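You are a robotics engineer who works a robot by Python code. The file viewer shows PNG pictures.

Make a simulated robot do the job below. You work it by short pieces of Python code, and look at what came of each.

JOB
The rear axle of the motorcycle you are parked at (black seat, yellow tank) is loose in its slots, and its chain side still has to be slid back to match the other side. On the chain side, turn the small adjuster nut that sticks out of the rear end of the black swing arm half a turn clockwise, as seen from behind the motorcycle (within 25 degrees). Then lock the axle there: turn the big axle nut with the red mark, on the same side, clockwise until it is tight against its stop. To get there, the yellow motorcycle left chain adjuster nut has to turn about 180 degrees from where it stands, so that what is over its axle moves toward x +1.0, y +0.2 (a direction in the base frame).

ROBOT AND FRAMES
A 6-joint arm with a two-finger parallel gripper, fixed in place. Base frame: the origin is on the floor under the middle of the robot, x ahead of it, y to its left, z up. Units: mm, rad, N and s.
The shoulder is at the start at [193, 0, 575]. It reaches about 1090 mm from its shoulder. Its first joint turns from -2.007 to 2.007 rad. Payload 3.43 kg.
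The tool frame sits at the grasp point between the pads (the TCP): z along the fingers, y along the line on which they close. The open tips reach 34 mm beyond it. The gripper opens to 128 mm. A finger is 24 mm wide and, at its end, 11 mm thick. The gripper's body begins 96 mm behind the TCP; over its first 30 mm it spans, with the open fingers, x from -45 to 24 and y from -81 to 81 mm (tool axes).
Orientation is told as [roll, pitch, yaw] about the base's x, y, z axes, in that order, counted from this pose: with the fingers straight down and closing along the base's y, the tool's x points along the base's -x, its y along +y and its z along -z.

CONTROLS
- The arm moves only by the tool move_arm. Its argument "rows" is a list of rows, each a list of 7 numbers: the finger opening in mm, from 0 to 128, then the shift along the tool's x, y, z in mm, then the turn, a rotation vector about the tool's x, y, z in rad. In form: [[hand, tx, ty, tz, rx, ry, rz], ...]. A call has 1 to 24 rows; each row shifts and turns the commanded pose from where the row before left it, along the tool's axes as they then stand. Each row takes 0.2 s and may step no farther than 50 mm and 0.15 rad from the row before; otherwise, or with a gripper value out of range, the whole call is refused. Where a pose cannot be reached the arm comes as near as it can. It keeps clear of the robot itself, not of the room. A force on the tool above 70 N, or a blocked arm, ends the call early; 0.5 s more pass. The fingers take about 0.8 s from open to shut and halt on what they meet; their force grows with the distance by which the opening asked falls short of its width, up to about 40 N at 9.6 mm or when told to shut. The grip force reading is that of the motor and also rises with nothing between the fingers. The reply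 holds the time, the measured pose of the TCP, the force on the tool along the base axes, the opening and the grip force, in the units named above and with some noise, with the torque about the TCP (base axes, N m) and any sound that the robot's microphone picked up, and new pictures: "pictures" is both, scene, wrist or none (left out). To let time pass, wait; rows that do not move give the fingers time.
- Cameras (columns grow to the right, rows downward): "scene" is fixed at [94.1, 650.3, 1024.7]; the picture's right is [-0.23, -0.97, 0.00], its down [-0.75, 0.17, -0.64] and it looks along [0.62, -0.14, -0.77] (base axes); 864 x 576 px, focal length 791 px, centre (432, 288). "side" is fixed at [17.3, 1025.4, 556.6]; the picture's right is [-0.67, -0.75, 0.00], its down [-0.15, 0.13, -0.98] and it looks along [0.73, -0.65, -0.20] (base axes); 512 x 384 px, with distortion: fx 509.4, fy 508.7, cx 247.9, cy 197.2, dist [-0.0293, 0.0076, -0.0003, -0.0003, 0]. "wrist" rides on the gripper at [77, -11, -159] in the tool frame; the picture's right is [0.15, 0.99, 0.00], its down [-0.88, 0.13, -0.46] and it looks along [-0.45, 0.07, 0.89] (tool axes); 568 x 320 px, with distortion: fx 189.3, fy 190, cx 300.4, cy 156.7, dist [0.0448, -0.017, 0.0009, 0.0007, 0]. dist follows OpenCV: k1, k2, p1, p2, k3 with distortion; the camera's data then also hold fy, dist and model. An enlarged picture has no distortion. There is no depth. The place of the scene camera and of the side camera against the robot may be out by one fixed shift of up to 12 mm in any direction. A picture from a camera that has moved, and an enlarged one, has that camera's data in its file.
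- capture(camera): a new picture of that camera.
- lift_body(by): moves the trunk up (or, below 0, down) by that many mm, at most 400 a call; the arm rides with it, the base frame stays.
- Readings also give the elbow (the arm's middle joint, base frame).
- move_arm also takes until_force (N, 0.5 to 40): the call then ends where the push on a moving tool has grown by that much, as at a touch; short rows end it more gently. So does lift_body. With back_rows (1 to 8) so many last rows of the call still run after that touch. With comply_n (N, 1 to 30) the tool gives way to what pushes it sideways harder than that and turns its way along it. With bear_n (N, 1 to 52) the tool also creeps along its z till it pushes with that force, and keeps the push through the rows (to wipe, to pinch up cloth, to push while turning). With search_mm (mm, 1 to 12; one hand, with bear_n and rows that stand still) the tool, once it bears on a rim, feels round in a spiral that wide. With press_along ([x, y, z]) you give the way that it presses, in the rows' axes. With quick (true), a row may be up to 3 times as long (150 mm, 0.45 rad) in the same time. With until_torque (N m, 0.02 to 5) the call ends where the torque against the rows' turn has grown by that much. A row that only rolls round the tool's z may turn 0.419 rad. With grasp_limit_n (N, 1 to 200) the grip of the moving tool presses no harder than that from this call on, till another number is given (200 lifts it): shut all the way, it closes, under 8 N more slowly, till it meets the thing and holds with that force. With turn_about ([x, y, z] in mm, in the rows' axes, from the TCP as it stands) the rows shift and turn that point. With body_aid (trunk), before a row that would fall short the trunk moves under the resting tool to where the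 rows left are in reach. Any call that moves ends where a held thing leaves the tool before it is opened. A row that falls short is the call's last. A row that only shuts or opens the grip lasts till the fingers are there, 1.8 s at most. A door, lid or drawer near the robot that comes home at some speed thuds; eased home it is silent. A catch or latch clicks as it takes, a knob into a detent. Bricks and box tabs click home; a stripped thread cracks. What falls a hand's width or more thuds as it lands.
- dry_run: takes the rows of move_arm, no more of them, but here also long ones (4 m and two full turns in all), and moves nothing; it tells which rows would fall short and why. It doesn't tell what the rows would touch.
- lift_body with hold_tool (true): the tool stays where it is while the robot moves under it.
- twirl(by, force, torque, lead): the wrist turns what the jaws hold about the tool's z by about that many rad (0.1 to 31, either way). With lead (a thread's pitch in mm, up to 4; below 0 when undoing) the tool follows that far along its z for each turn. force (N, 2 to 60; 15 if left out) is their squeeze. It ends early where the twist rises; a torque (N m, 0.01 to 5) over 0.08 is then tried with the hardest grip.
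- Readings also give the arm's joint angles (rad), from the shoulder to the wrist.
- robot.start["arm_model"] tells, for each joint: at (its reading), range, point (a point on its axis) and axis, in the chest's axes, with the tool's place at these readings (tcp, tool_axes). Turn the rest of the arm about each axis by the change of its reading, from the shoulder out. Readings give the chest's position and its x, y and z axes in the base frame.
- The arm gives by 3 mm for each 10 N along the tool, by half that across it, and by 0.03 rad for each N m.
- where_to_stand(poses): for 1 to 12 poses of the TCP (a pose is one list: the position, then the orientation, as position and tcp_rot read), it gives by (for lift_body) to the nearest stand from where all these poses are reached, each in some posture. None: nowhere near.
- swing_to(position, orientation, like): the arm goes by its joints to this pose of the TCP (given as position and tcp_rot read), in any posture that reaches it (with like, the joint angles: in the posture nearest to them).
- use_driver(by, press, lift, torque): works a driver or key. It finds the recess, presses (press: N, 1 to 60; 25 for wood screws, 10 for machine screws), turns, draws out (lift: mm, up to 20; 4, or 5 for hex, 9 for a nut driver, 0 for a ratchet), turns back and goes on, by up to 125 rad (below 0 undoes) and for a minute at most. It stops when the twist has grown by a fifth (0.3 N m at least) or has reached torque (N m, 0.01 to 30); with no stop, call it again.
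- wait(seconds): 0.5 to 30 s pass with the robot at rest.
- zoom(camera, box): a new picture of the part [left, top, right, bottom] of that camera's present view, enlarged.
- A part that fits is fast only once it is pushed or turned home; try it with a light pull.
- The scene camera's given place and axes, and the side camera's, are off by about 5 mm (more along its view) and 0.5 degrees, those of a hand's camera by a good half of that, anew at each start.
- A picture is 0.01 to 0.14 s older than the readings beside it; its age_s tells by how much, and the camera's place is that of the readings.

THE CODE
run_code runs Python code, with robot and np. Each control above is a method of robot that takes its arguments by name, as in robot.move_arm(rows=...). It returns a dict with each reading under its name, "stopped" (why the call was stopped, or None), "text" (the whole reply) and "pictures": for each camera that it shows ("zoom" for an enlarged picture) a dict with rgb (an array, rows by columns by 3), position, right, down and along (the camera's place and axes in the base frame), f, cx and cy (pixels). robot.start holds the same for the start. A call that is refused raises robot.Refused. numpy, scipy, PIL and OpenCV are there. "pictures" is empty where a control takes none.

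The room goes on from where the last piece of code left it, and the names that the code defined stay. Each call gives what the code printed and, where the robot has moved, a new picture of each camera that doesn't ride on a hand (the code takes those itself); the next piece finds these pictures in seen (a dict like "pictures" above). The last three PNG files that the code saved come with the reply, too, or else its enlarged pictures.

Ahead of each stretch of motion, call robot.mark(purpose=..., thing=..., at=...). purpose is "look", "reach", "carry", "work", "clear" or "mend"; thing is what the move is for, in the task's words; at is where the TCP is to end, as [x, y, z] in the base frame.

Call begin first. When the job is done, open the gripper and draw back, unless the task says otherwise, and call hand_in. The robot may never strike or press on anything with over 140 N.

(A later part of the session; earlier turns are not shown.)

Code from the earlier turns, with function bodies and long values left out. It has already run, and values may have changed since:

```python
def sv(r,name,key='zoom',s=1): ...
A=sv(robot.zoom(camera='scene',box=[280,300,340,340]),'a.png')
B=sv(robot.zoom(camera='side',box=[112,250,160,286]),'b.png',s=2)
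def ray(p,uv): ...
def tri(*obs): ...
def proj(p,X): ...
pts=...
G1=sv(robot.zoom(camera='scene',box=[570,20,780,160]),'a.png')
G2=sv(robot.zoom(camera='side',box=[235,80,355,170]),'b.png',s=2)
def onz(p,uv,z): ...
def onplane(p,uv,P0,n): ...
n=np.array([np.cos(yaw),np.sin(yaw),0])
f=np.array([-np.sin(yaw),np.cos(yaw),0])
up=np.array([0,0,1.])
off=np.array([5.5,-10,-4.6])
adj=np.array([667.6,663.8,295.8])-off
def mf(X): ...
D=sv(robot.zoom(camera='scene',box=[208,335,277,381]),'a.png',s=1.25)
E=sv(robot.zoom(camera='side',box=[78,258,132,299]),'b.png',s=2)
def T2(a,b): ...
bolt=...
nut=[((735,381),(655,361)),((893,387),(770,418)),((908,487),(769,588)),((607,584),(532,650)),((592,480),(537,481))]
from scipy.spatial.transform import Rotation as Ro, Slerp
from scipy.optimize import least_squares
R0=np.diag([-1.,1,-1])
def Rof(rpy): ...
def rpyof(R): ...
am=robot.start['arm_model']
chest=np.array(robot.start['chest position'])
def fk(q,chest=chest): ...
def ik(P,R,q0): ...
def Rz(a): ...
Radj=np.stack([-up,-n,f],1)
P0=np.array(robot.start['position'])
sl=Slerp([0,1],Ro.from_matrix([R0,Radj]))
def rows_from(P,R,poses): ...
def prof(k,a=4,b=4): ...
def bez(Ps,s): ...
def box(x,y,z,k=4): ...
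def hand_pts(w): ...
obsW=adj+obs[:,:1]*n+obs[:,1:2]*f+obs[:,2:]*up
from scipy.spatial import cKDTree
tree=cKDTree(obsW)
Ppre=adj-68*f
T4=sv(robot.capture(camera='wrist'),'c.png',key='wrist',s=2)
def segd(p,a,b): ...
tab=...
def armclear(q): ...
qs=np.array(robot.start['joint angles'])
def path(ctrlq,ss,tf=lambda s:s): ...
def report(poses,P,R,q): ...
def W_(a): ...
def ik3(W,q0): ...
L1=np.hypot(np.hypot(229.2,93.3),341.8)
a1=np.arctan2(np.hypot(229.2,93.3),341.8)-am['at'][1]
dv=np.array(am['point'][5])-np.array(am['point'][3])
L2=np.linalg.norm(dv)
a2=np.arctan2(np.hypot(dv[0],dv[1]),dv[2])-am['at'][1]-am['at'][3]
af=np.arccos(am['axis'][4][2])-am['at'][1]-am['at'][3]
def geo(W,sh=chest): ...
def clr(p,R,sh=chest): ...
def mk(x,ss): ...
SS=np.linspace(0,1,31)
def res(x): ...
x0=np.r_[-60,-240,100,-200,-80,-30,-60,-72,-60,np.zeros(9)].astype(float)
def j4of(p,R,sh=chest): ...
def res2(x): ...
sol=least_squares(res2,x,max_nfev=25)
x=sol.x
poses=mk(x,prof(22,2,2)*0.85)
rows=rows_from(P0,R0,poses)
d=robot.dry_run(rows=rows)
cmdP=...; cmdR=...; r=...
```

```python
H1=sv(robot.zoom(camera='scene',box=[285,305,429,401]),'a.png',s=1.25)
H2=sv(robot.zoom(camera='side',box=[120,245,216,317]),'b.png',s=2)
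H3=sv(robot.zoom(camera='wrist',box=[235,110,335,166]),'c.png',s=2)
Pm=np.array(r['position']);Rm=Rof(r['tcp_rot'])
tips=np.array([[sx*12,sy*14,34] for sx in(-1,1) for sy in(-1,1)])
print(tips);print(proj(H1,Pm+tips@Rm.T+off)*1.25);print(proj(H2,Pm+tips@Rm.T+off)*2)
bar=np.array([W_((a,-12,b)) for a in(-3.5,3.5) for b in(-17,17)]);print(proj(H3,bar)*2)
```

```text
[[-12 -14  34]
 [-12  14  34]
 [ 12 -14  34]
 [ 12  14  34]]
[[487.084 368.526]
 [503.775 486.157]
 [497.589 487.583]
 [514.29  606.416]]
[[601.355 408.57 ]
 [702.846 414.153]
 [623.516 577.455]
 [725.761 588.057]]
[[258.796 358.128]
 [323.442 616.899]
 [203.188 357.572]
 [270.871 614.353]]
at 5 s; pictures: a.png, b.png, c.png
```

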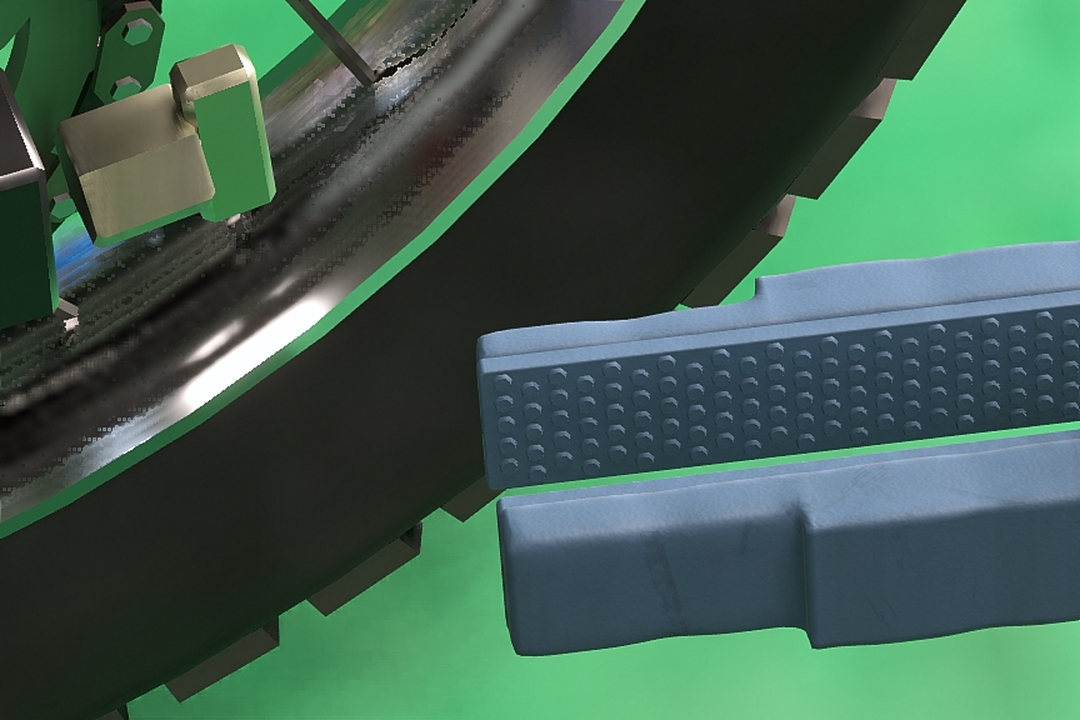

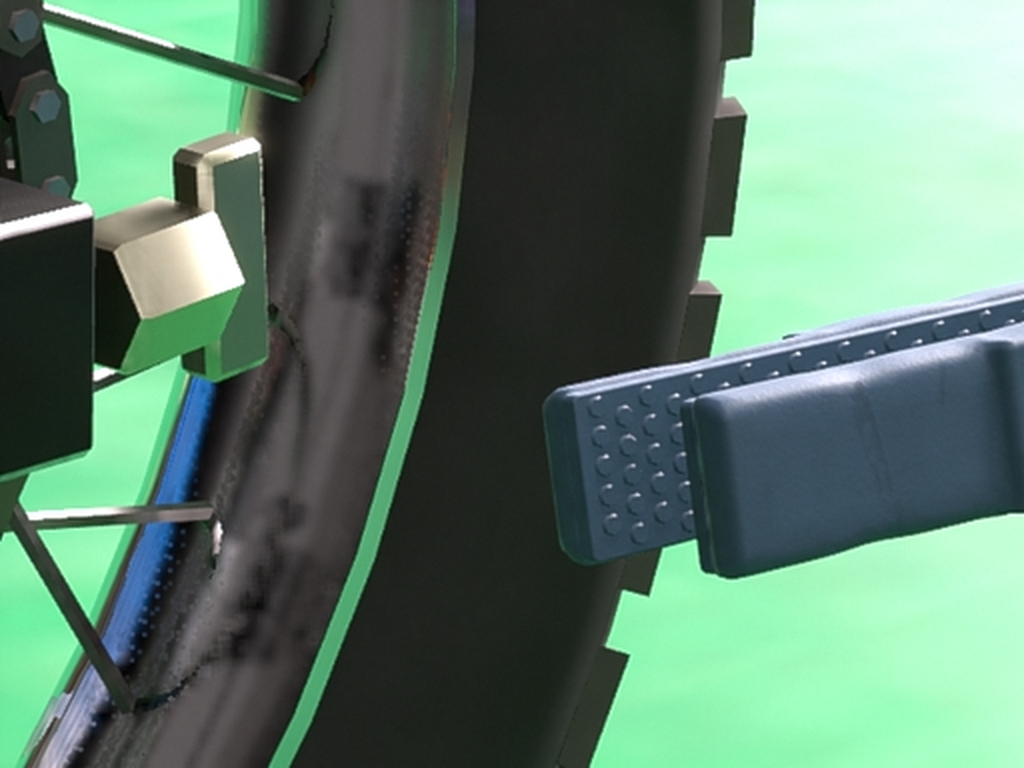

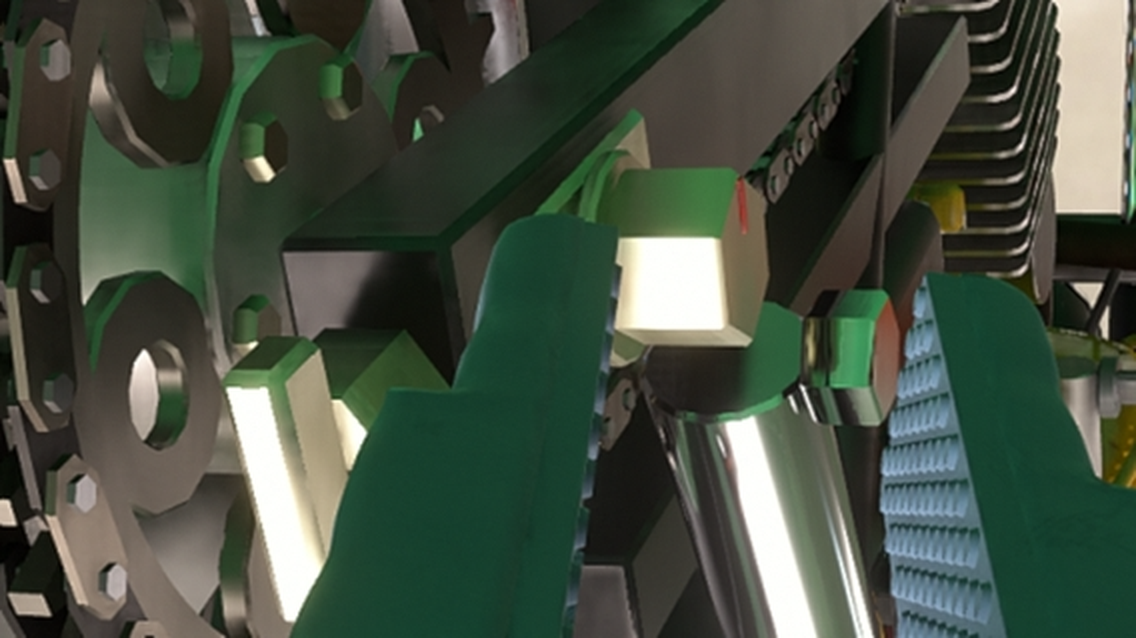

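```python
known=[] # (cam, pic, uv, X)
def K(cam,p,s,P,R,w,lst):
    for (sx,sy),uv in lst: known.append((cam,p,np.array(uv)/s,P+R@np.array([sx*12,sy*(w/2+.7),34])))
K(0,G1,1,P0,R0,128,[((-1,-1),(536,397)),((1,-1),(571,443)),((1,1),(150,507))])
K(1,G2,2,P0,R0,128,[((-1,-1),(617,636)),((1,-1),(686,643)),((1,1),(329,686))])
K(2,T4,2,P0,R0,128,[((1,-1),(484,246)),((-1,-1),(484,287)),((1,1),(722,283)),((-1,1),(711,318))])
K(0,H1,1.25,Pm,Rm,28,[((-1,-1),(482,374)),((1,-1),(493,491)),((-1,1),(498,498))])
K(1,H2,2,Pm,Rm,28,[((-1,-1),(575,397)),((1,-1),(595,565)),((-1,1),(682,401)),((1,1),(702,572))])
K(2,H3,2,Pm,Rm,28,[((1,-1),(617,228)),((1,1),(926,274))])
free={}
for k,(a,b) in pts.items(): free[k]=[(0,A,np.array(a)),(1,B,np.array(b)/2)]
free['bar bot rear'].append((2,H3,np.array((285,381))/2))
for i,(a,b) in enumerate(nut): free['nut%d'%i]=[(0,D,np.array(a)/1.25),(1,E,np.array(b)/2)]
for i,(a,b) in enumerate(bolt): free['bolt%d'%i]=[(0,D,np.array(a)/1.25),(1,E,np.array(b)/2)]
free['nut0'].append((2,H3,np.array((755,340))/2));free['nut1'].append((2,H3,np.array((731,327))/2));free['nut2'].append((2,H3,np.array((724,240))/2))
def corr(p,e):
    M=np.stack([p['right'],p['down'],p['along']],1);q=dict(p);M2=M@Ro.from_rotvec(e[3:]/1000).as_matrix()
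    q['position']=p['position']+M@e[:3];q['right'],q['down'],q['along']=M2.T;return q
def BA():
    keys=list(free)
    def rr(v):
        r=[];e=v[:18].reshape(3,6)
        def one(c,p,uv,X):
            sg=max(0.35,np.linalg.norm(X-p['position'])/p['f']*1.0)
            return (proj(corr(p,e[c]),X)[0]-uv)*np.linalg.norm(X-p['position'])/p['f']/sg
        for o in known: r+=list(one(*o))
        for i,k in enumerate(keys):
            for c,p,uv in free[k]: r+=list(one(c,p,uv,v[18+3*i:21+3*i]))
        r+=list((e/np.array([[8,8,8,9,9,9],[8,8,8,9,9,9],[3,3,3,5,5,5]])).ravel())
        return np.array(r)
    v0=np.r_[np.zeros(18),np.concatenate([tri(*[(p,uv) for _,p,uv in free[k][:2]])[0]-off for k in keys])]
    s=least_squares(rr,v0);print('rms',np.sqrt((s.fun**2).mean()),np.abs(s.fun).max());
    return s.x[:18].reshape(3,6),{k:s.x[18+3*i:21+3*i] for i,k in enumerate(keys)}
ce,X=BA();print(ce)
for k,v in X.items(): print(k,v,mf(v))
```

```text
rms 0.5705308741281825 2.4610810230421563
[[ -5.067   4.108  -5.474   2.54   -3.538  -3.258]
 [  2.022   2.652 -11.409   3.838  -2.731   2.373]
 [ -1.873  -3.047  -2.055   0.684   0.696  -6.406]]
hex near rear [651.95  669.267 298.917] [-10.898  -2.191  -1.483]
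hex near front [647.342 687.827 299.29 ] [-11.313  16.928  -1.11 ]
hex topnear front [652.689 688.561 308.195] [-5.936 16.469  7.795]
hex topnear rear [657.315 670.312 308.059] [-5.435 -2.35   7.659]
hex topfar rear [667.532 673.131 308.292] [ 5.152 -1.847  7.892]
bar top rear [660.115 661.175 314.518] [ -4.712 -11.88   14.118]
bar top front [658.363 669.659 314.516] [-4.556 -3.218 14.116]
bar bot rear [660.729 661.302 283.247] [ -4.085 -11.89  -17.153]
arm corner [649.402 693.747 315.882] [-8.002 22.25  15.482]
arm far corner [669.905 698.464 317.016] [13.036 22.345 16.616]
nut0 [614.537 736.214 316.259] [-32.678  71.343  15.859]
nut1 [616.754 726.24  309.13 ] [-32.708  61.126   8.73 ]
nut2 [616.625 727.207 296.412] [-32.621  62.098  -3.988]
nut3 [611.896 748.32  298.437] [-32.593  83.734  -1.963]
nut4 [611.916 747.136 310.939] [-32.833  82.574  10.539]
bolt0 [594.507 768.468 342.204] [-45.127 107.212  41.804]
bolt1 [597.133 758.829 342.055] [-44.684  97.231  41.655]
bolt2 [598.24  753.814 333.855] [-44.707  92.096  33.455]
bolt3 [596.746 758.847 325.038] [-45.058  97.334  24.638]
bolt4 [594.373 768.753 325.337] [-45.195 107.52   24.937]
bolt5 [593.104 773.409 333.889] [-45.41  112.341  33.489]
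at 5 s; pictures: none, as the robot has not moved
```

```python
Pg=W_((-0.3,-38,-1.5))
ctrl=[cmdP,W_((-40,-60,-20)),W_((0,-66,-3)),W_((-0.3,-64,-1.5)),Pg]
s2=Slerp([0,1],Ro.from_matrix([cmdR,Radj]))
poses=[(bez(ctrl,s),s2(1-(1-min(1,s/0.8))**1.6).as_matrix(),28) for s in prof(10,2,2)]
rows=report(poses,cmdP,cmdR,r['joint angles'])
for p,R,_ in poses: print(mf(p+R@np.array([0,-14,34])).round(1))
robot.mark(purpose='reach',thing='chain-side adjuster nut',at=Pg.round(1).tolist())
r=robot.move_arm(rows=rows,pictures='wrist');print(r['text']);cmdP,cmdR=poses[-1][:2]
def err(r): print('pos err',mf(r['position'])-mf(cmdP),'rot err',Ro.from_matrix(cmdR.T@Rof(r['tcp_rot'])).as_rotvec())
err(r)
H1=sv(robot.zoom(camera='scene',box=[270,290,366,354]),'a.png',s=1.25)
H2=sv(robot.zoom(camera='side',box=[100,235,196,307]),'b.png',s=2)
H3=sv(robot.zoom(camera='wrist',box=[250,110,350,166]),'c.png',s=2)
```

```text
[-67. -58. -26.] hand 103 fore 230 table [102. 196.] 6 0.031 [-0.71  1.25  0.    1.68  2.31  1.46 -2.74]
[-56. -59. -23.] hand 88 fore 211 table [ 99. 190.] 12 0.06 [-0.69  1.26  0.    1.63  2.24  1.45 -2.74]
[-40. -61. -18.] hand 67 fore 186 table [ 96. 184.] 17 0.081 [-0.66  1.27  0.    1.56  2.14  1.43 -2.73]
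[-26. -62. -13.] hand 48 fore 165 table [ 95. 179.] 15 0.071 [-0.63  1.28  0.    1.49  2.06  1.41 -2.72]
[-15. -62.  -8.] hand 33 fore 148 table [ 94. 177.] 12 0.059 [-0.62  1.28  0.    1.43  1.99  1.4  -2.7 ]
[ -7. -60.  -5.] hand 21 fore 134 table [ 95. 176.] 9 0.046 [-0.61  1.29  0.    1.38  1.95  1.39 -2.69]
[ -2. -56.  -3.] hand 15 fore 124 table [ 97. 178.] 6 0.029 [-0.61  1.3   0.    1.35  1.92  1.39 -2.68]
[ -1. -49.  -2.] hand 13 fore 118 table [ 99. 181.] 7 0.005 [-0.62  1.31  0.    1.33  1.92  1.38 -2.67]
[ -0. -42.  -2.] hand 12 fore 113 table [101. 185.] 7 0.0 [-0.63  1.31  0.    1.32  1.93  1.37 -2.66]
[ -0. -38.  -2.] hand 13 fore 111 table [103. 187.] 4 0.0 [-0.63  1.31  0.    1.31  1.93  1.37 -2.66]
[-45.3 -28.8 -28.4]
[-35.4 -28.8 -24.8]
[-21.  -29.2 -18.9]
[ -8.5 -29.3 -13.4]
[  1.2 -28.6  -8.6]
[  7.9 -26.4  -5.1]
[ 11.7 -22.   -2.8]
[ 13.4 -14.9  -1.7]
[13.7 -8.1 -1.5]
[13.7 -4.  -1.5]
clock: 7.3
position: [669.7, 636.6, 299.0]
tcp_rot: [1.52, -1.565, 0.272]
wrist_force: [0.1, 1.0, -0.3]
ft_torque: [-0.01, -0.02, 0.03]
width: 28.0
grip_force: 0.0
joint angles: [-0.635, 1.307, 0.0, 1.316, 1.937, 1.37, -2.656]
elbow: [528.1, 247.3, 644.5]
joints allow a turn about the tool's z of: [5.585, -0.349]
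trunk travel left (down, up): [-90.0, 700.0]
chest position: [193.2, 0.5, 574.7]
chest axes: [[1.0, 0.0, -0.0001], [0.0, 1.0, -0.0001], [0.0001, 0.0001, 1.0]]
pos err [-0.464  0.039  0.1  ] rot err [0.    0.    0.006]
at 7 s; pictures: scene, side, a.png, b.png, c.png
```

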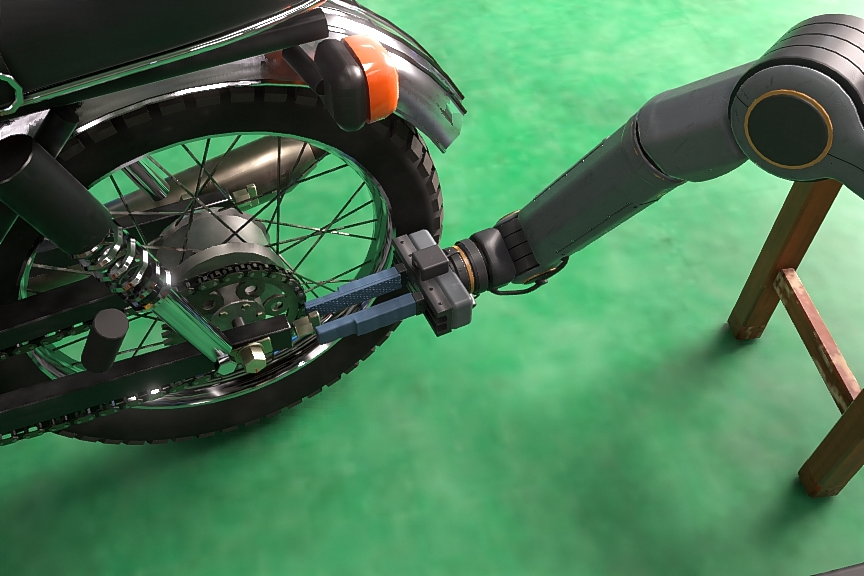

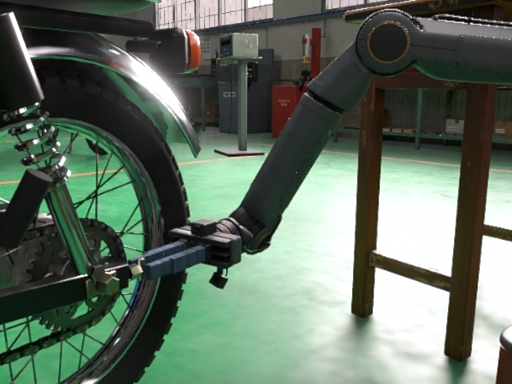

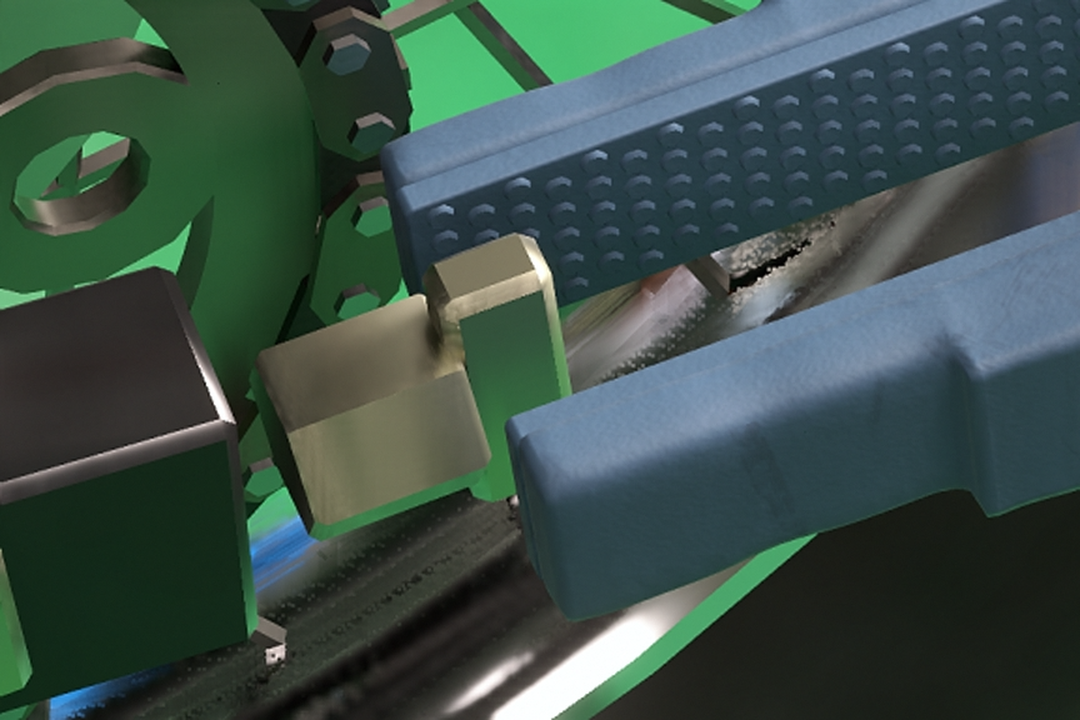

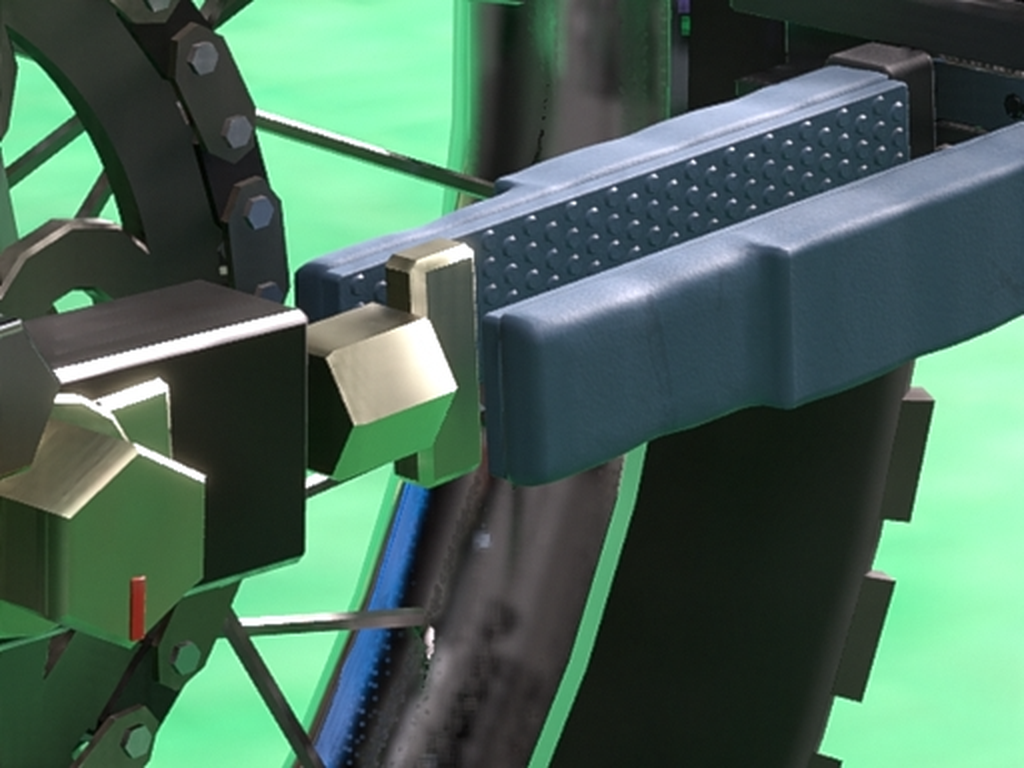

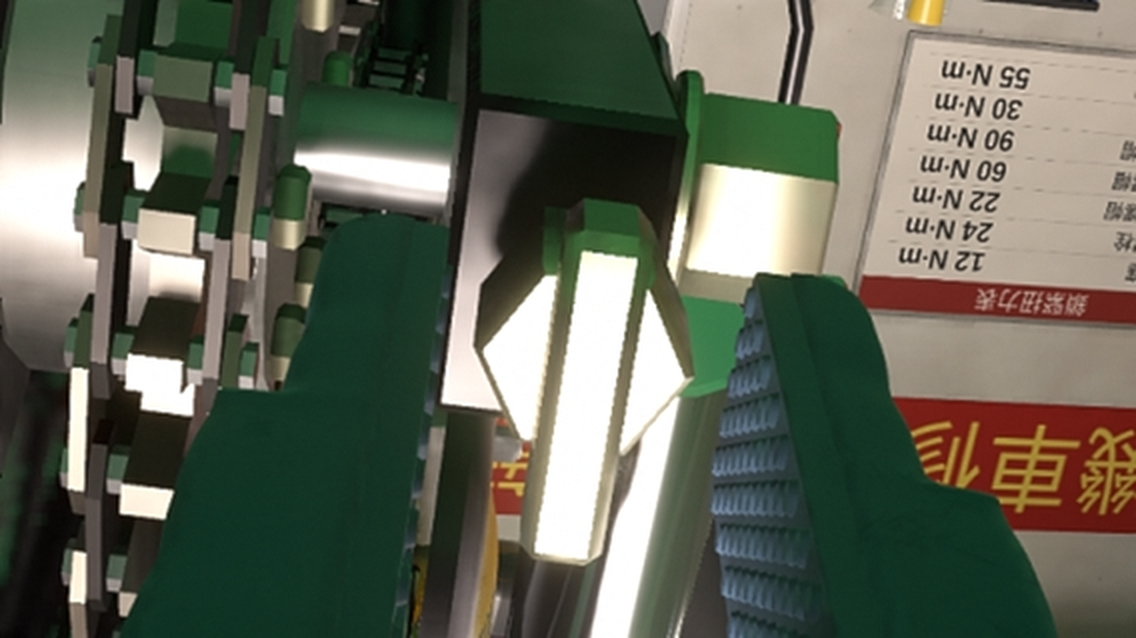

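```python
Pm=np.array(r['position']);Rm=Rof(r['tcp_rot'])
K(0,H1,1.25,Pm,Rm,28,[((-1,-1),(406,213)),((-1,1),(506,419))])
K(1,H2,2,Pm,Rm,28,[((-1,-1),(342,279)),((-1,1),(482,313)),((1,1),(489,476))])
K(2,H3,2,Pm,Rm,28,[((1,-1),(446,226)),((1,1),(756,273))])
free['hex near rear'].append((2,H3,np.array((692,377))/2));free['bar bot rear'].append((2,H3,np.array((654,255))/2))
ce,X=BA()
for k,v in X.items(): print(k,mf(v),Rm.T@(v-Pm))
Hc=corr(H3,ce[2])
for uv in [(476,347),(692,377)]: print(Rm.T@(onplane(Hc,np.array(uv)/2,X['hex near rear'],f)-Pm))
for uv in [(581,251),(637,258),(535,553),(586,562)]: print(Rm.T@(onplane(Hc,np.array(uv)/2,X['bar bot rear']-1.6*f,f)-Pm))
```

```text
rms 0.6298652703109971 2.4326958638645504
hex near rear [-11.276  -2.184  -1.005] [-0.345 10.53  35.772]
hex near front [-11.586  16.856  -0.594] [-0.759 10.852 54.812]
hex topnear front [-6.264 16.403  8.347] [-9.731  5.581 54.358]
hex topnear rear [-5.747 -2.398  8.202] [-9.583  5.054 35.558]
hex topfar rear [ 4.822 -1.877  8.491] [-9.933 -5.512 36.083]
bar top rear [ -5.049 -11.92   14.661] [-16.044   4.389  26.035]
bar top front [-4.9   -3.266 14.666] [-16.052   4.245  34.688]
bar bot rear [ -4.464 -11.858 -16.591] [15.204  3.624 26.105]
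arm corner [-8.376 22.175 16.036] [-17.409   7.739  60.127]
arm far corner [12.622 22.303 17.282] [-18.777 -13.251  60.264]
nut0 [-33.013  71.165  16.276] [-17.521  32.4   109.106]
nut1 [-33.015  60.969   9.142] [-10.384  32.356  98.912]
nut2 [-32.892  61.957  -3.56 ] [ 2.316 32.16  99.903]
nut3 [-32.888  83.571  -1.518] [  0.269  32.178 121.517]
nut4 [-33.193  82.405  10.995] [-12.242  32.554 120.348]
bolt0 [-45.648 106.983  42.24 ] [-43.421  45.202 144.911]
bolt1 [-45.202  97.014  42.09 ] [-43.271  44.75  134.942]
bolt2 [-45.177  91.888  33.878] [-35.058  44.676 129.818]
bolt3 [-45.485  97.126  25.052] [-26.233  44.935 135.059]
bolt4 [-45.629 107.301  25.356] [-26.538  45.085 145.234]
bolt5 [-45.891 112.112  33.917] [-35.099  45.398 150.042]
[ -0.335 -10.725  35.782]
[-0.178 10.638 35.772]
[15.027 -2.784 24.508]
[15.154  2.298 24.506]
[-15.973  -2.383  24.499]
[-16.176   2.626  24.496]
at 7 s; pictures: none, as the robot has not moved
```

```python
robot.mark(purpose='reach',thing='chain-side adjuster nut',at=Pg.round(1).tolist())
r=robot.move_arm(rows=[[0,0,0,0,0,0,0]]);print(r['text']);err(r)
H3=sv(robot.zoom(camera='wrist',box=[250,110,350,166]),'c.png',s=2)
```

```text
clock: 8.1
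position: [669.7, 636.6, 298.9]
tcp_rot: [-0.267, -1.567, 2.058]
wrist_force: [0.5, -0.4, 0.0]
mean force: [0.14, -0.43, 0.21]
ft_torque: [0.0, 0.04, 0.06]
width: 7.6
grip_force: 40.1
joint angles: [-0.635, 1.307, 0.0, 1.316, 1.934, 1.367, -2.662]
elbow: [528.9, 248.5, 644.8]
joints allow a turn about the tool's z of: [5.585, -0.349]
trunk travel left (down, up): [-90.0, 700.0]
chest position: [193.1, 0.5, 574.8]
chest axes: [[1.0, 0.0, -0.0001], [0.0, 1.0, -0.0001], [0.0001, 0.0001, 1.0]]
pos err [-0.464  0.039 -0.   ] rot err [ 0.001  0.004 -0.001]
at 8 s; pictures: scene, side, c.png
```

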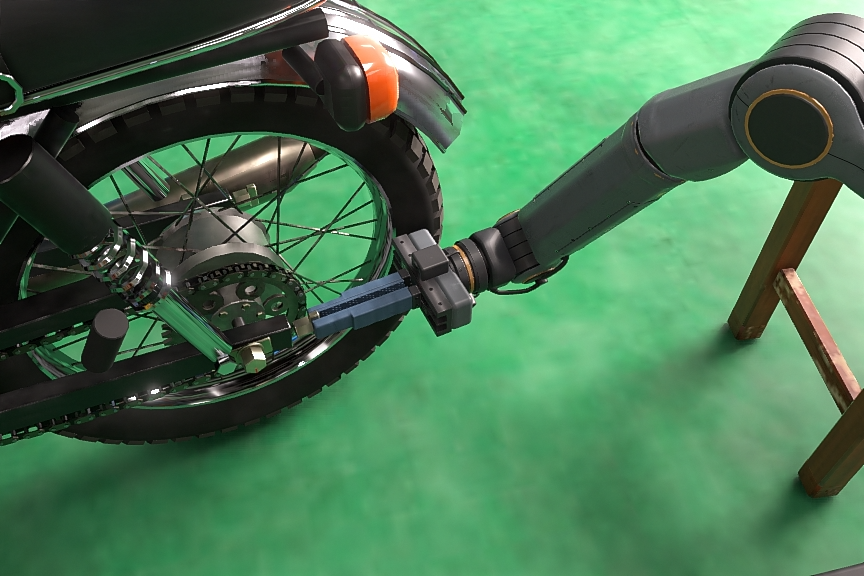

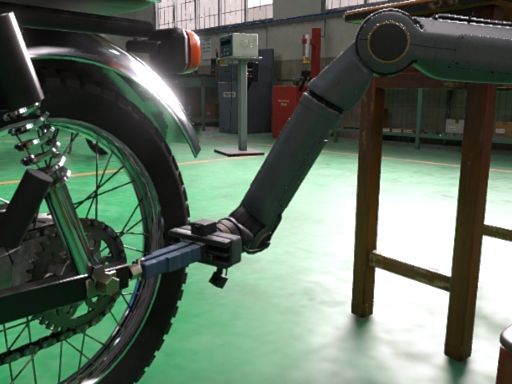

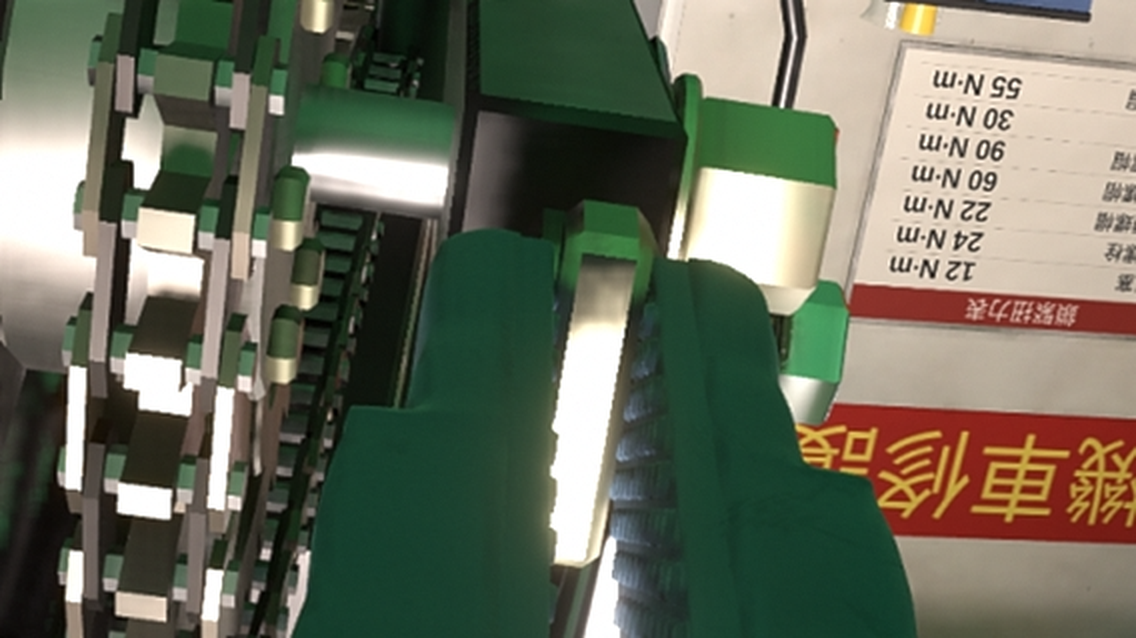

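```python
robot.mark(purpose='work',thing='chain-side adjuster nut',at=Pg.round(1).tolist())
da=np.diff(np.r_[0,prof(16,2,2)])*np.pi
r=robot.move_arm(rows=[[0,0,0,0,0,0,float(a)] for a in da],until_torque=0.9);print(r['text'])
Rm=Rof(r['tcp_rot']);M=Radj.T@Rm;print('turned',np.degrees(np.arctan2(M[1,0],M[0,0]))%360)
H1=sv(robot.zoom(camera='scene',box=[210,290,354,386]),'a.png',s=1)
H2=sv(robot.zoom(camera='side',box=[70,240,166,312]),'b.png',s=2)
H3=sv(robot.zoom(camera='wrist',box=[250,110,350,166]),'c.png',s=2)
```

```text
clock: 11.7
position: [668.5, 637.2, 302.1]
tcp_rot: [-2.33, 1.566, 2.607]
wrist_force: [-0.8, -1.0, 5.4]
ft_torque: [-0.04, -0.04, 0.04]
width: 8.0
grip_force: 39.8
joint angles: [-0.635, 1.309, 0.0, 1.311, 1.932, 1.374, 0.489]
elbow: [527.3, 247.8, 645.1]
joints allow a turn about the tool's z of: [2.443, -3.491]
trunk travel left (down, up): [-90.0, 700.0]
chest position: [193.1, 0.3, 574.8]
chest axes: [[1.0, -0.0002, 0.0001], [0.0002, 1.0, 0.0001], [-0.0001, -0.0001, 1.0]]
turned 180.19990104135005
at 12 s; pictures: scene, side, a.png, b.png, c.png
```

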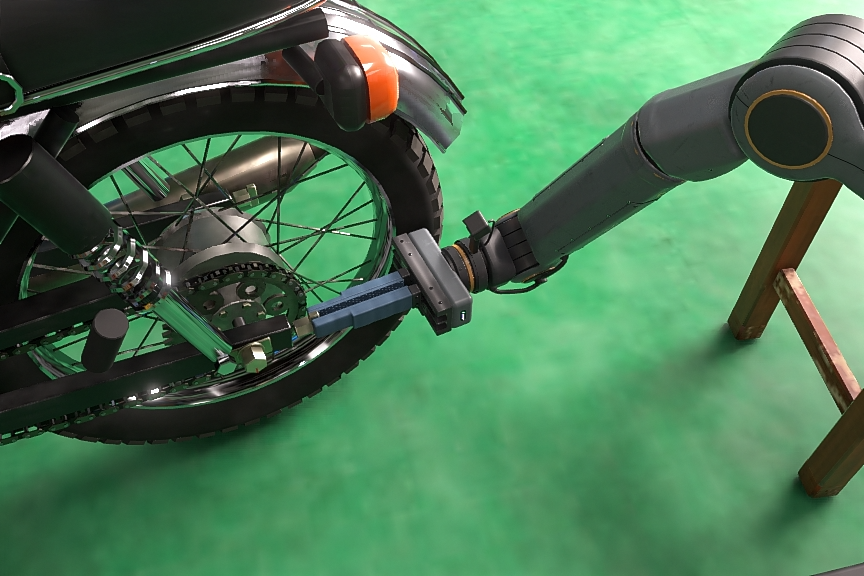

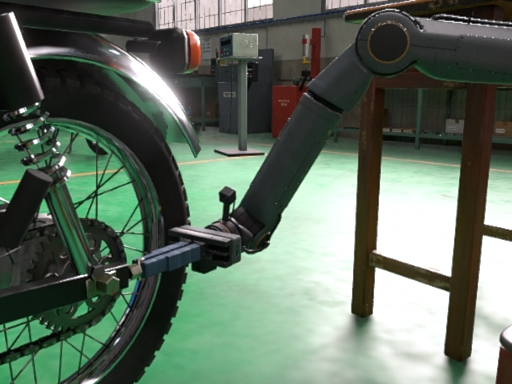

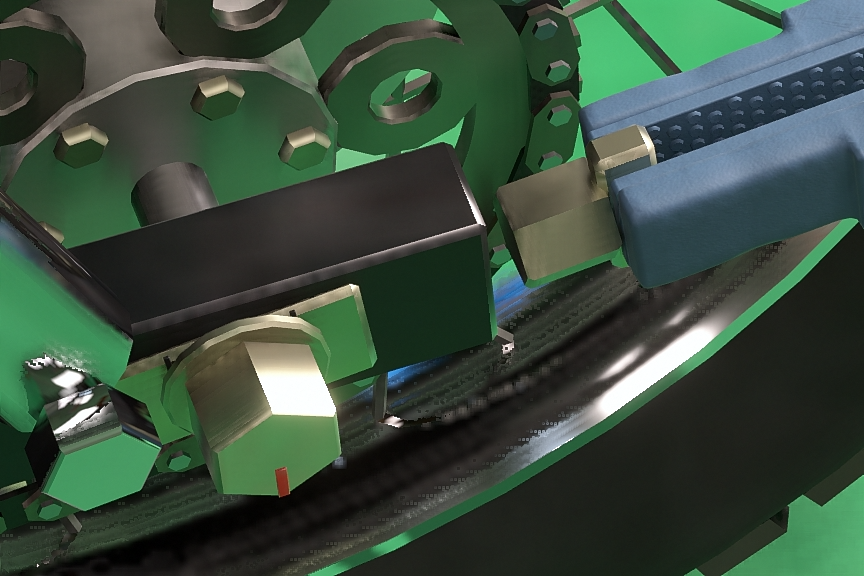

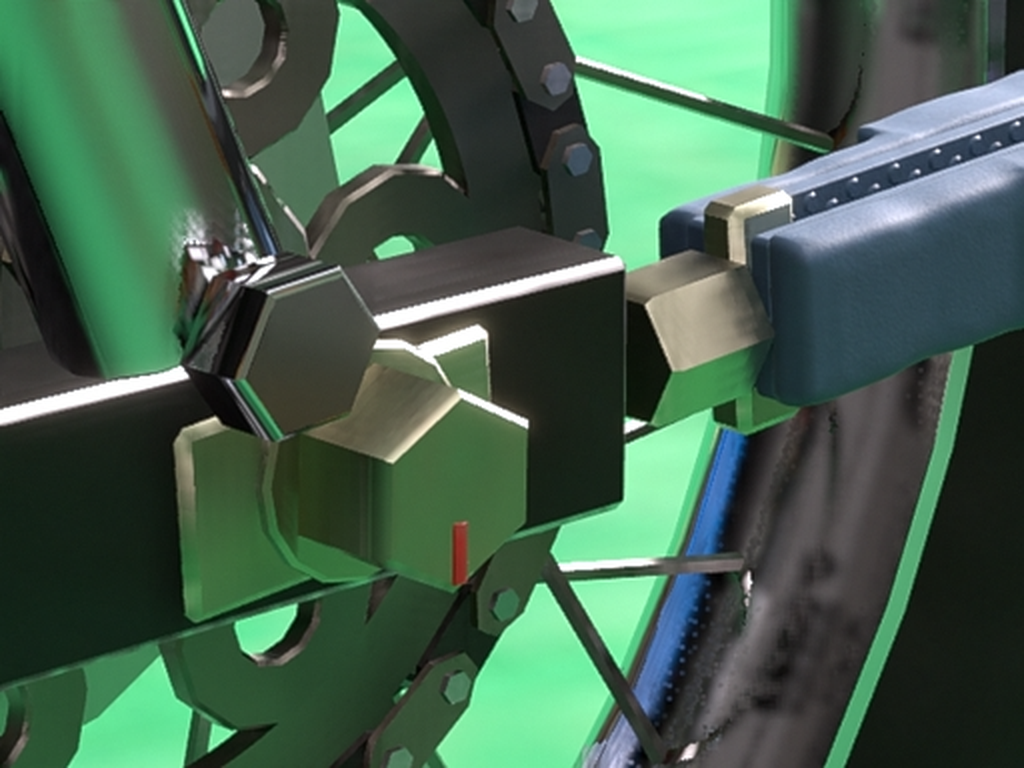

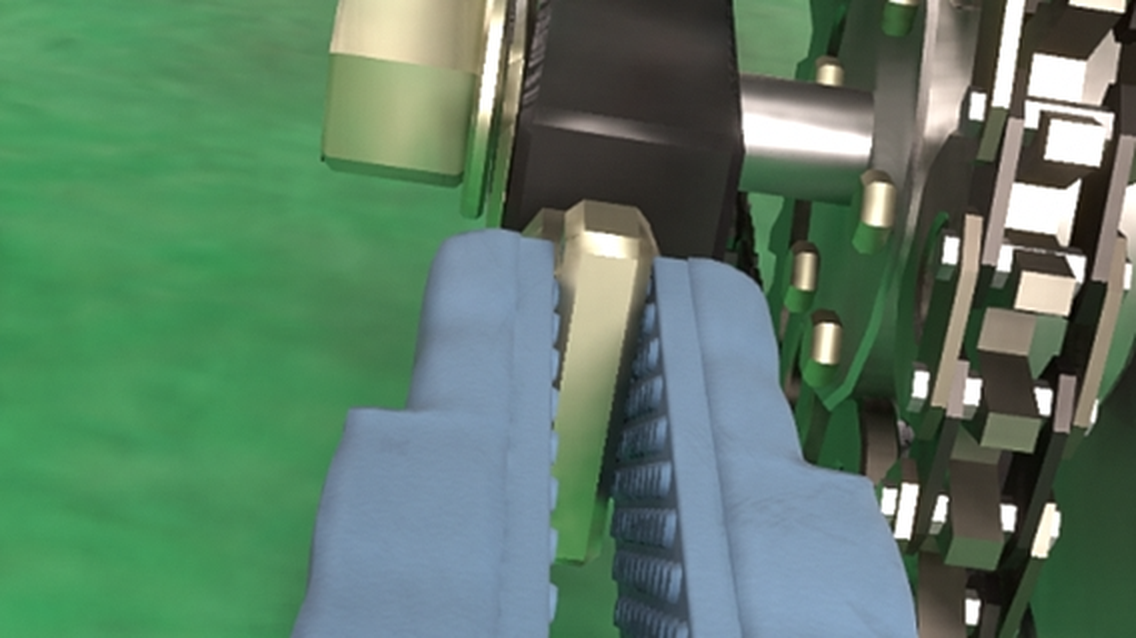

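```python
qa=np.array(r['joint angles']);Pa=np.array(r['position']);Ra=Rof(r['tcp_rot'])
print('model err',fk(qa)[0]-Pa,Ro.from_matrix(Ra.T@fk(qa)[1]).as_rotvec())
nutc=np.array([-33.4,72.0,5.0])
def Rnut(deg):
    y=np.cos(np.radians(deg))*f+np.sin(np.radians(deg))*up;return np.stack([np.cross(y,n),y,n],1)
Pn_pre=W_(nutc+[-34-22,0,0])
for k in range(6):
    q,c=ik(Pn_pre,Rnut(5+60*k),[-1.35,1.35,0,1.2,1.2,-1.3,0]);print(5+60*k,q,c,'x',(Rnut(5+60*k)[:,0]@np.stack([f,up],1)))
```

```text
model err [ 0.754 -0.102 -0.877] [ 0.001 -0.     0.   ]
5 [-1.392  1.328  0.     1.241  1.229 -1.358 -0.448] 1.0986588961663181e-19 x [ 0.087 -0.996]
65 [-1.392  1.328  0.     1.241  1.229 -1.358  0.599] 5.348864113242272e-30 x [ 0.906 -0.423]
125 [-1.392  1.328  0.     1.241  1.229 -1.358  1.646] 2.393011437245893e-27 x [0.819 0.574]
185 [-1.392  1.328  0.     1.241  1.229 -1.358  2.693] 9.14730534726246e-24 x [-0.087  0.996]
245 [-1.392  1.328  0.     1.241  1.229 -1.358 -2.543] 1.2376724103863007e-25 x [-0.906  0.423]
305 [-1.392  1.328  0.     1.241  1.229 -1.358 -1.496] 6.383839761285364e-29 x [-0.819 -0.574]
at 12 s; pictures: none, as the robot has not moved
```

```python
ob2=list(box((-11,11),(-13,18),(-18,18)))+[p for ff in range(22,400,12) for p in box((-12,12),(ff,ff+6),(-19,21+ff*.05),3)]+list(box((-33,-12),(60,85),(-9,17)))+list(box((-46,-12),(92,113),(24,43)))
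ob2+=[[-20+18*np.cos(t),102+s*110+18*np.sin(t),33+s*230] for s in np.linspace(0,1,25) for t in np.linspace(0,6.28,8)]+list(box((-76,-20),(165,205),(90,178)))
ob2+=[[la,72+rr*np.cos(t),4+rr*np.sin(t)] for t in np.linspace(0,6.28,50) for la,rr in((36,90),(40,60),(35,30))]+[[36,ff,-86] for ff in range(72,400,10)]
ob2=np.array(ob2);tree=cKDTree(np.vstack([obsW,adj+ob2[:,:1]*n+ob2[:,1:2]*f+ob2[:,2:]*up]))
qa,_=ik(Pa,Ra,qa);qb,_=ik(Pn_pre,Rnut(245),[-1.39,1.33,0,1.24,1.23,-1.36,-2.54])
ctrl=[Pa,W_((0,-105,2)),W_((-150,-70,-60)),W_((-170,40,-70)),W_((-125,72,0)),Pn_pre]
def pose2(s,q0):
    t=np.clip((s-0.045)/0.955,0,1);t=np.interp(t,np.linspace(0,1,101),np.r_[0,prof(100,14,8)])
    w=qa[4:]+(qb[4:]-qa[4:])*t;p=bez(ctrl,s)
    j=least_squares(lambda x:fk([x[0],x[1],0,x[2],*w])[0]-p,np.array(q0)[[0,1,3]]).x;q=np.array([j[0],j[1],0,j[2],*w])
    return p,fk(q)[1],q
poses=[];q=qa
for s in np.linspace(0,1,39)[1:]:
    p,R,q=pose2(s,q);poses.append((p,R,30))
rows=report(poses,Pa,Ra,qa)
```

```text
[ -3. -45.   1.] hand 3 fore 118 table [ 98. 181.] 8 0.018 [-0.63  1.29  0.    1.34  1.93  1.37  0.49]
[ -5. -52.   0.] hand 6 fore 126 table [ 94. 177.] 7 0.017 [-0.62  1.28  0.    1.37  1.93  1.37  0.48]
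[ -9. -58.  -2.] hand 11 fore 134 table [ 90. 171.] 7 0.023 [-0.62  1.26  0.    1.41  1.93  1.36  0.47]
[-15. -62.  -4.] hand 15 fore 141 table [ 84. 166.] 7 0.044 [-0.61  1.24  0.    1.45  1.92  1.33  0.43]
[-21. -65.  -6.] hand 18 fore 149 table [ 78. 161.] 8 0.068 [-0.62  1.21  0.    1.49  1.91  1.28  0.38]
[-28. -67.  -9.] hand 19 fore 155 table [ 72. 157.] 8 0.094 [-0.62  1.17  0.    1.54  1.89  1.22  0.31]
[-36. -67. -13.] hand 18 fore 161 table [ 67. 155.] 8 0.123 [-0.63  1.13  0.    1.58  1.87  1.14  0.23]
[-44. -67. -16.] hand 16 fore 158 table [ 65. 156.] 9 0.139 [-0.65  1.09  0.    1.62  1.85  1.06  0.13]
[-53. -65. -19.] hand 20 fore 153 table [ 67. 157.] 9 0.143 [-0.67  1.05  0.    1.65  1.83  0.97  0.04]
[-61. -63. -22.] hand 26 fore 152 table [ 70. 160.] 9 0.147 [-0.69  1.02  0.    1.68  1.81  0.89 -0.05]
[-70. -60. -26.] hand 33 fore 152 table [ 76. 164.] 10 0.151 [-0.72  0.99  0.    1.7   1.79  0.8  -0.15]
[-78. -56. -29.] hand 40 fore 155 table [ 83. 169.] 10 0.154 [-0.75  0.96  0.    1.71  1.76  0.72 -0.24]
[-86. -51. -31.] hand 48 fore 161 table [ 90. 175.] 10 0.157 [-0.79  0.94  0.    1.73  1.74  0.63 -0.33]
[-93. -46. -34.] hand 58 fore 171 table [ 98. 181.] 10 0.159 [-0.82  0.92  0.    1.74  1.72  0.55 -0.43]
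[-100.  -40.  -36.] hand 67 fore 163 table [106. 188.] 9 0.161 [-0.86  0.9   0.    1.74  1.7   0.46 -0.52]
[-107.  -34.  -38.] hand 77 fore 156 table [114. 195.] 9 0.162 [-0.9   0.89  0.    1.74  1.68  0.38 -0.62]
[-113.  -27.  -39.] hand 83 fore 153 table [122. 202.] 9 0.163 [-0.94  0.88  0.    1.74  1.66  0.3  -0.71]
[-118.  -20.  -40.] hand 87 fore 154 table [130. 211.] 9 0.164 [-0.98  0.87  0.    1.74  1.63  0.21 -0.8 ]
[-122.  -13.  -40.] hand 91 fore 161 table [138. 219.] 8 0.164 [-1.02  0.87  0.    1.74  1.61  0.13 -0.9 ]
[-126.   -6.  -40.] hand 95 fore 170 table [145. 228.] 8 0.163 [-1.06  0.87  0.    1.73  1.59  0.04 -0.99]
[-129.    1.  -40.] hand 97 fore 183 table [152. 237.] 8 0.162 [-1.1   0.87  0.    1.72  1.57 -0.04 -1.08]
[-131.    8.  -39.] hand 93 fore 198 table [159. 246.] 8 0.161 [-1.13  0.88  0.    1.71  1.55 -0.13 -1.18]
[-133.   15.  -37.] hand 88 fore 213 table [165. 255.] 7 0.16 [-1.17  0.89  0.    1.7   1.52 -0.21 -1.27]
[-134.   22.  -35.] hand 83 fore 228 table [171. 264.] 7 0.158 [-1.2   0.9   0.    1.69  1.5  -0.3  -1.37]
[-134.   28.  -33.] hand 74 fore 242 table [177. 272.] 7 0.156 [-1.24  0.92  0.    1.67  1.48 -0.38 -1.46]
[-133.   34.  -30.] hand 65 fore 257 table [182. 281.] 7 0.154 [-1.26  0.94  0.    1.65  1.46 -0.47 -1.55]
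[-132.   40.  -27.] hand 57 fore 271 table [188. 290.] 7 0.152 [-1.29  0.96  0.    1.63  1.44 -0.55 -1.65]
[-130.   46.  -24.] hand 51 fore 283 table [193. 298.] 7 0.149 [-1.32  0.98  0.    1.61  1.42 -0.63 -1.74]
[-127.   51.  -21.] hand 48 fore 294 table [197. 306.] 7 0.147 [-1.34  1.01  0.    1.59  1.39 -0.72 -1.83]
[-124.   55.  -17.] hand 46 fore 297 table [202. 315.] 6 0.145 [-1.35  1.04  0.    1.56  1.37 -0.8  -1.93]
[-121.   59.  -14.] hand 43 fore 299 table [206. 323.] 6 0.142 [-1.37  1.07  0.    1.53  1.35 -0.89 -2.02]
[-117.   63.  -10.] hand 36 fore 300 table [210. 330.] 6 0.14 [-1.38  1.11  0.    1.49  1.33 -0.97 -2.12]
[-113.   66.   -6.] hand 30 fore 301 table [214. 337.] 6 0.137 [-1.39  1.15  0.    1.45  1.31 -1.06 -2.21]
[-108.   68.   -3.] hand 25 fore 301 table [218. 344.] 6 0.135 [-1.4   1.19  0.    1.41  1.28 -1.14 -2.3 ]
[-104.   70.   -0.] hand 21 fore 301 table [222. 351.] 6 0.132 [-1.4   1.24  0.    1.36  1.26 -1.23 -2.4 ]
[-99.  71.   2.] hand 18 fore 299 table [226. 357.] 5 0.106 [-1.4   1.28  0.    1.31  1.24 -1.3  -2.47]
[-94.  72.   4.] hand 14 fore 297 table [228. 361.] 5 0.065 [-1.4   1.31  0.    1.27  1.23 -1.34 -2.52]
[-89.  72.   5.] hand 10 fore 293 table [228. 362.] 5 0.027 [-1.39  1.33  0.    1.24  1.23 -1.36 -2.54]
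at 12 s; pictures: none, as the robot has not moved
```

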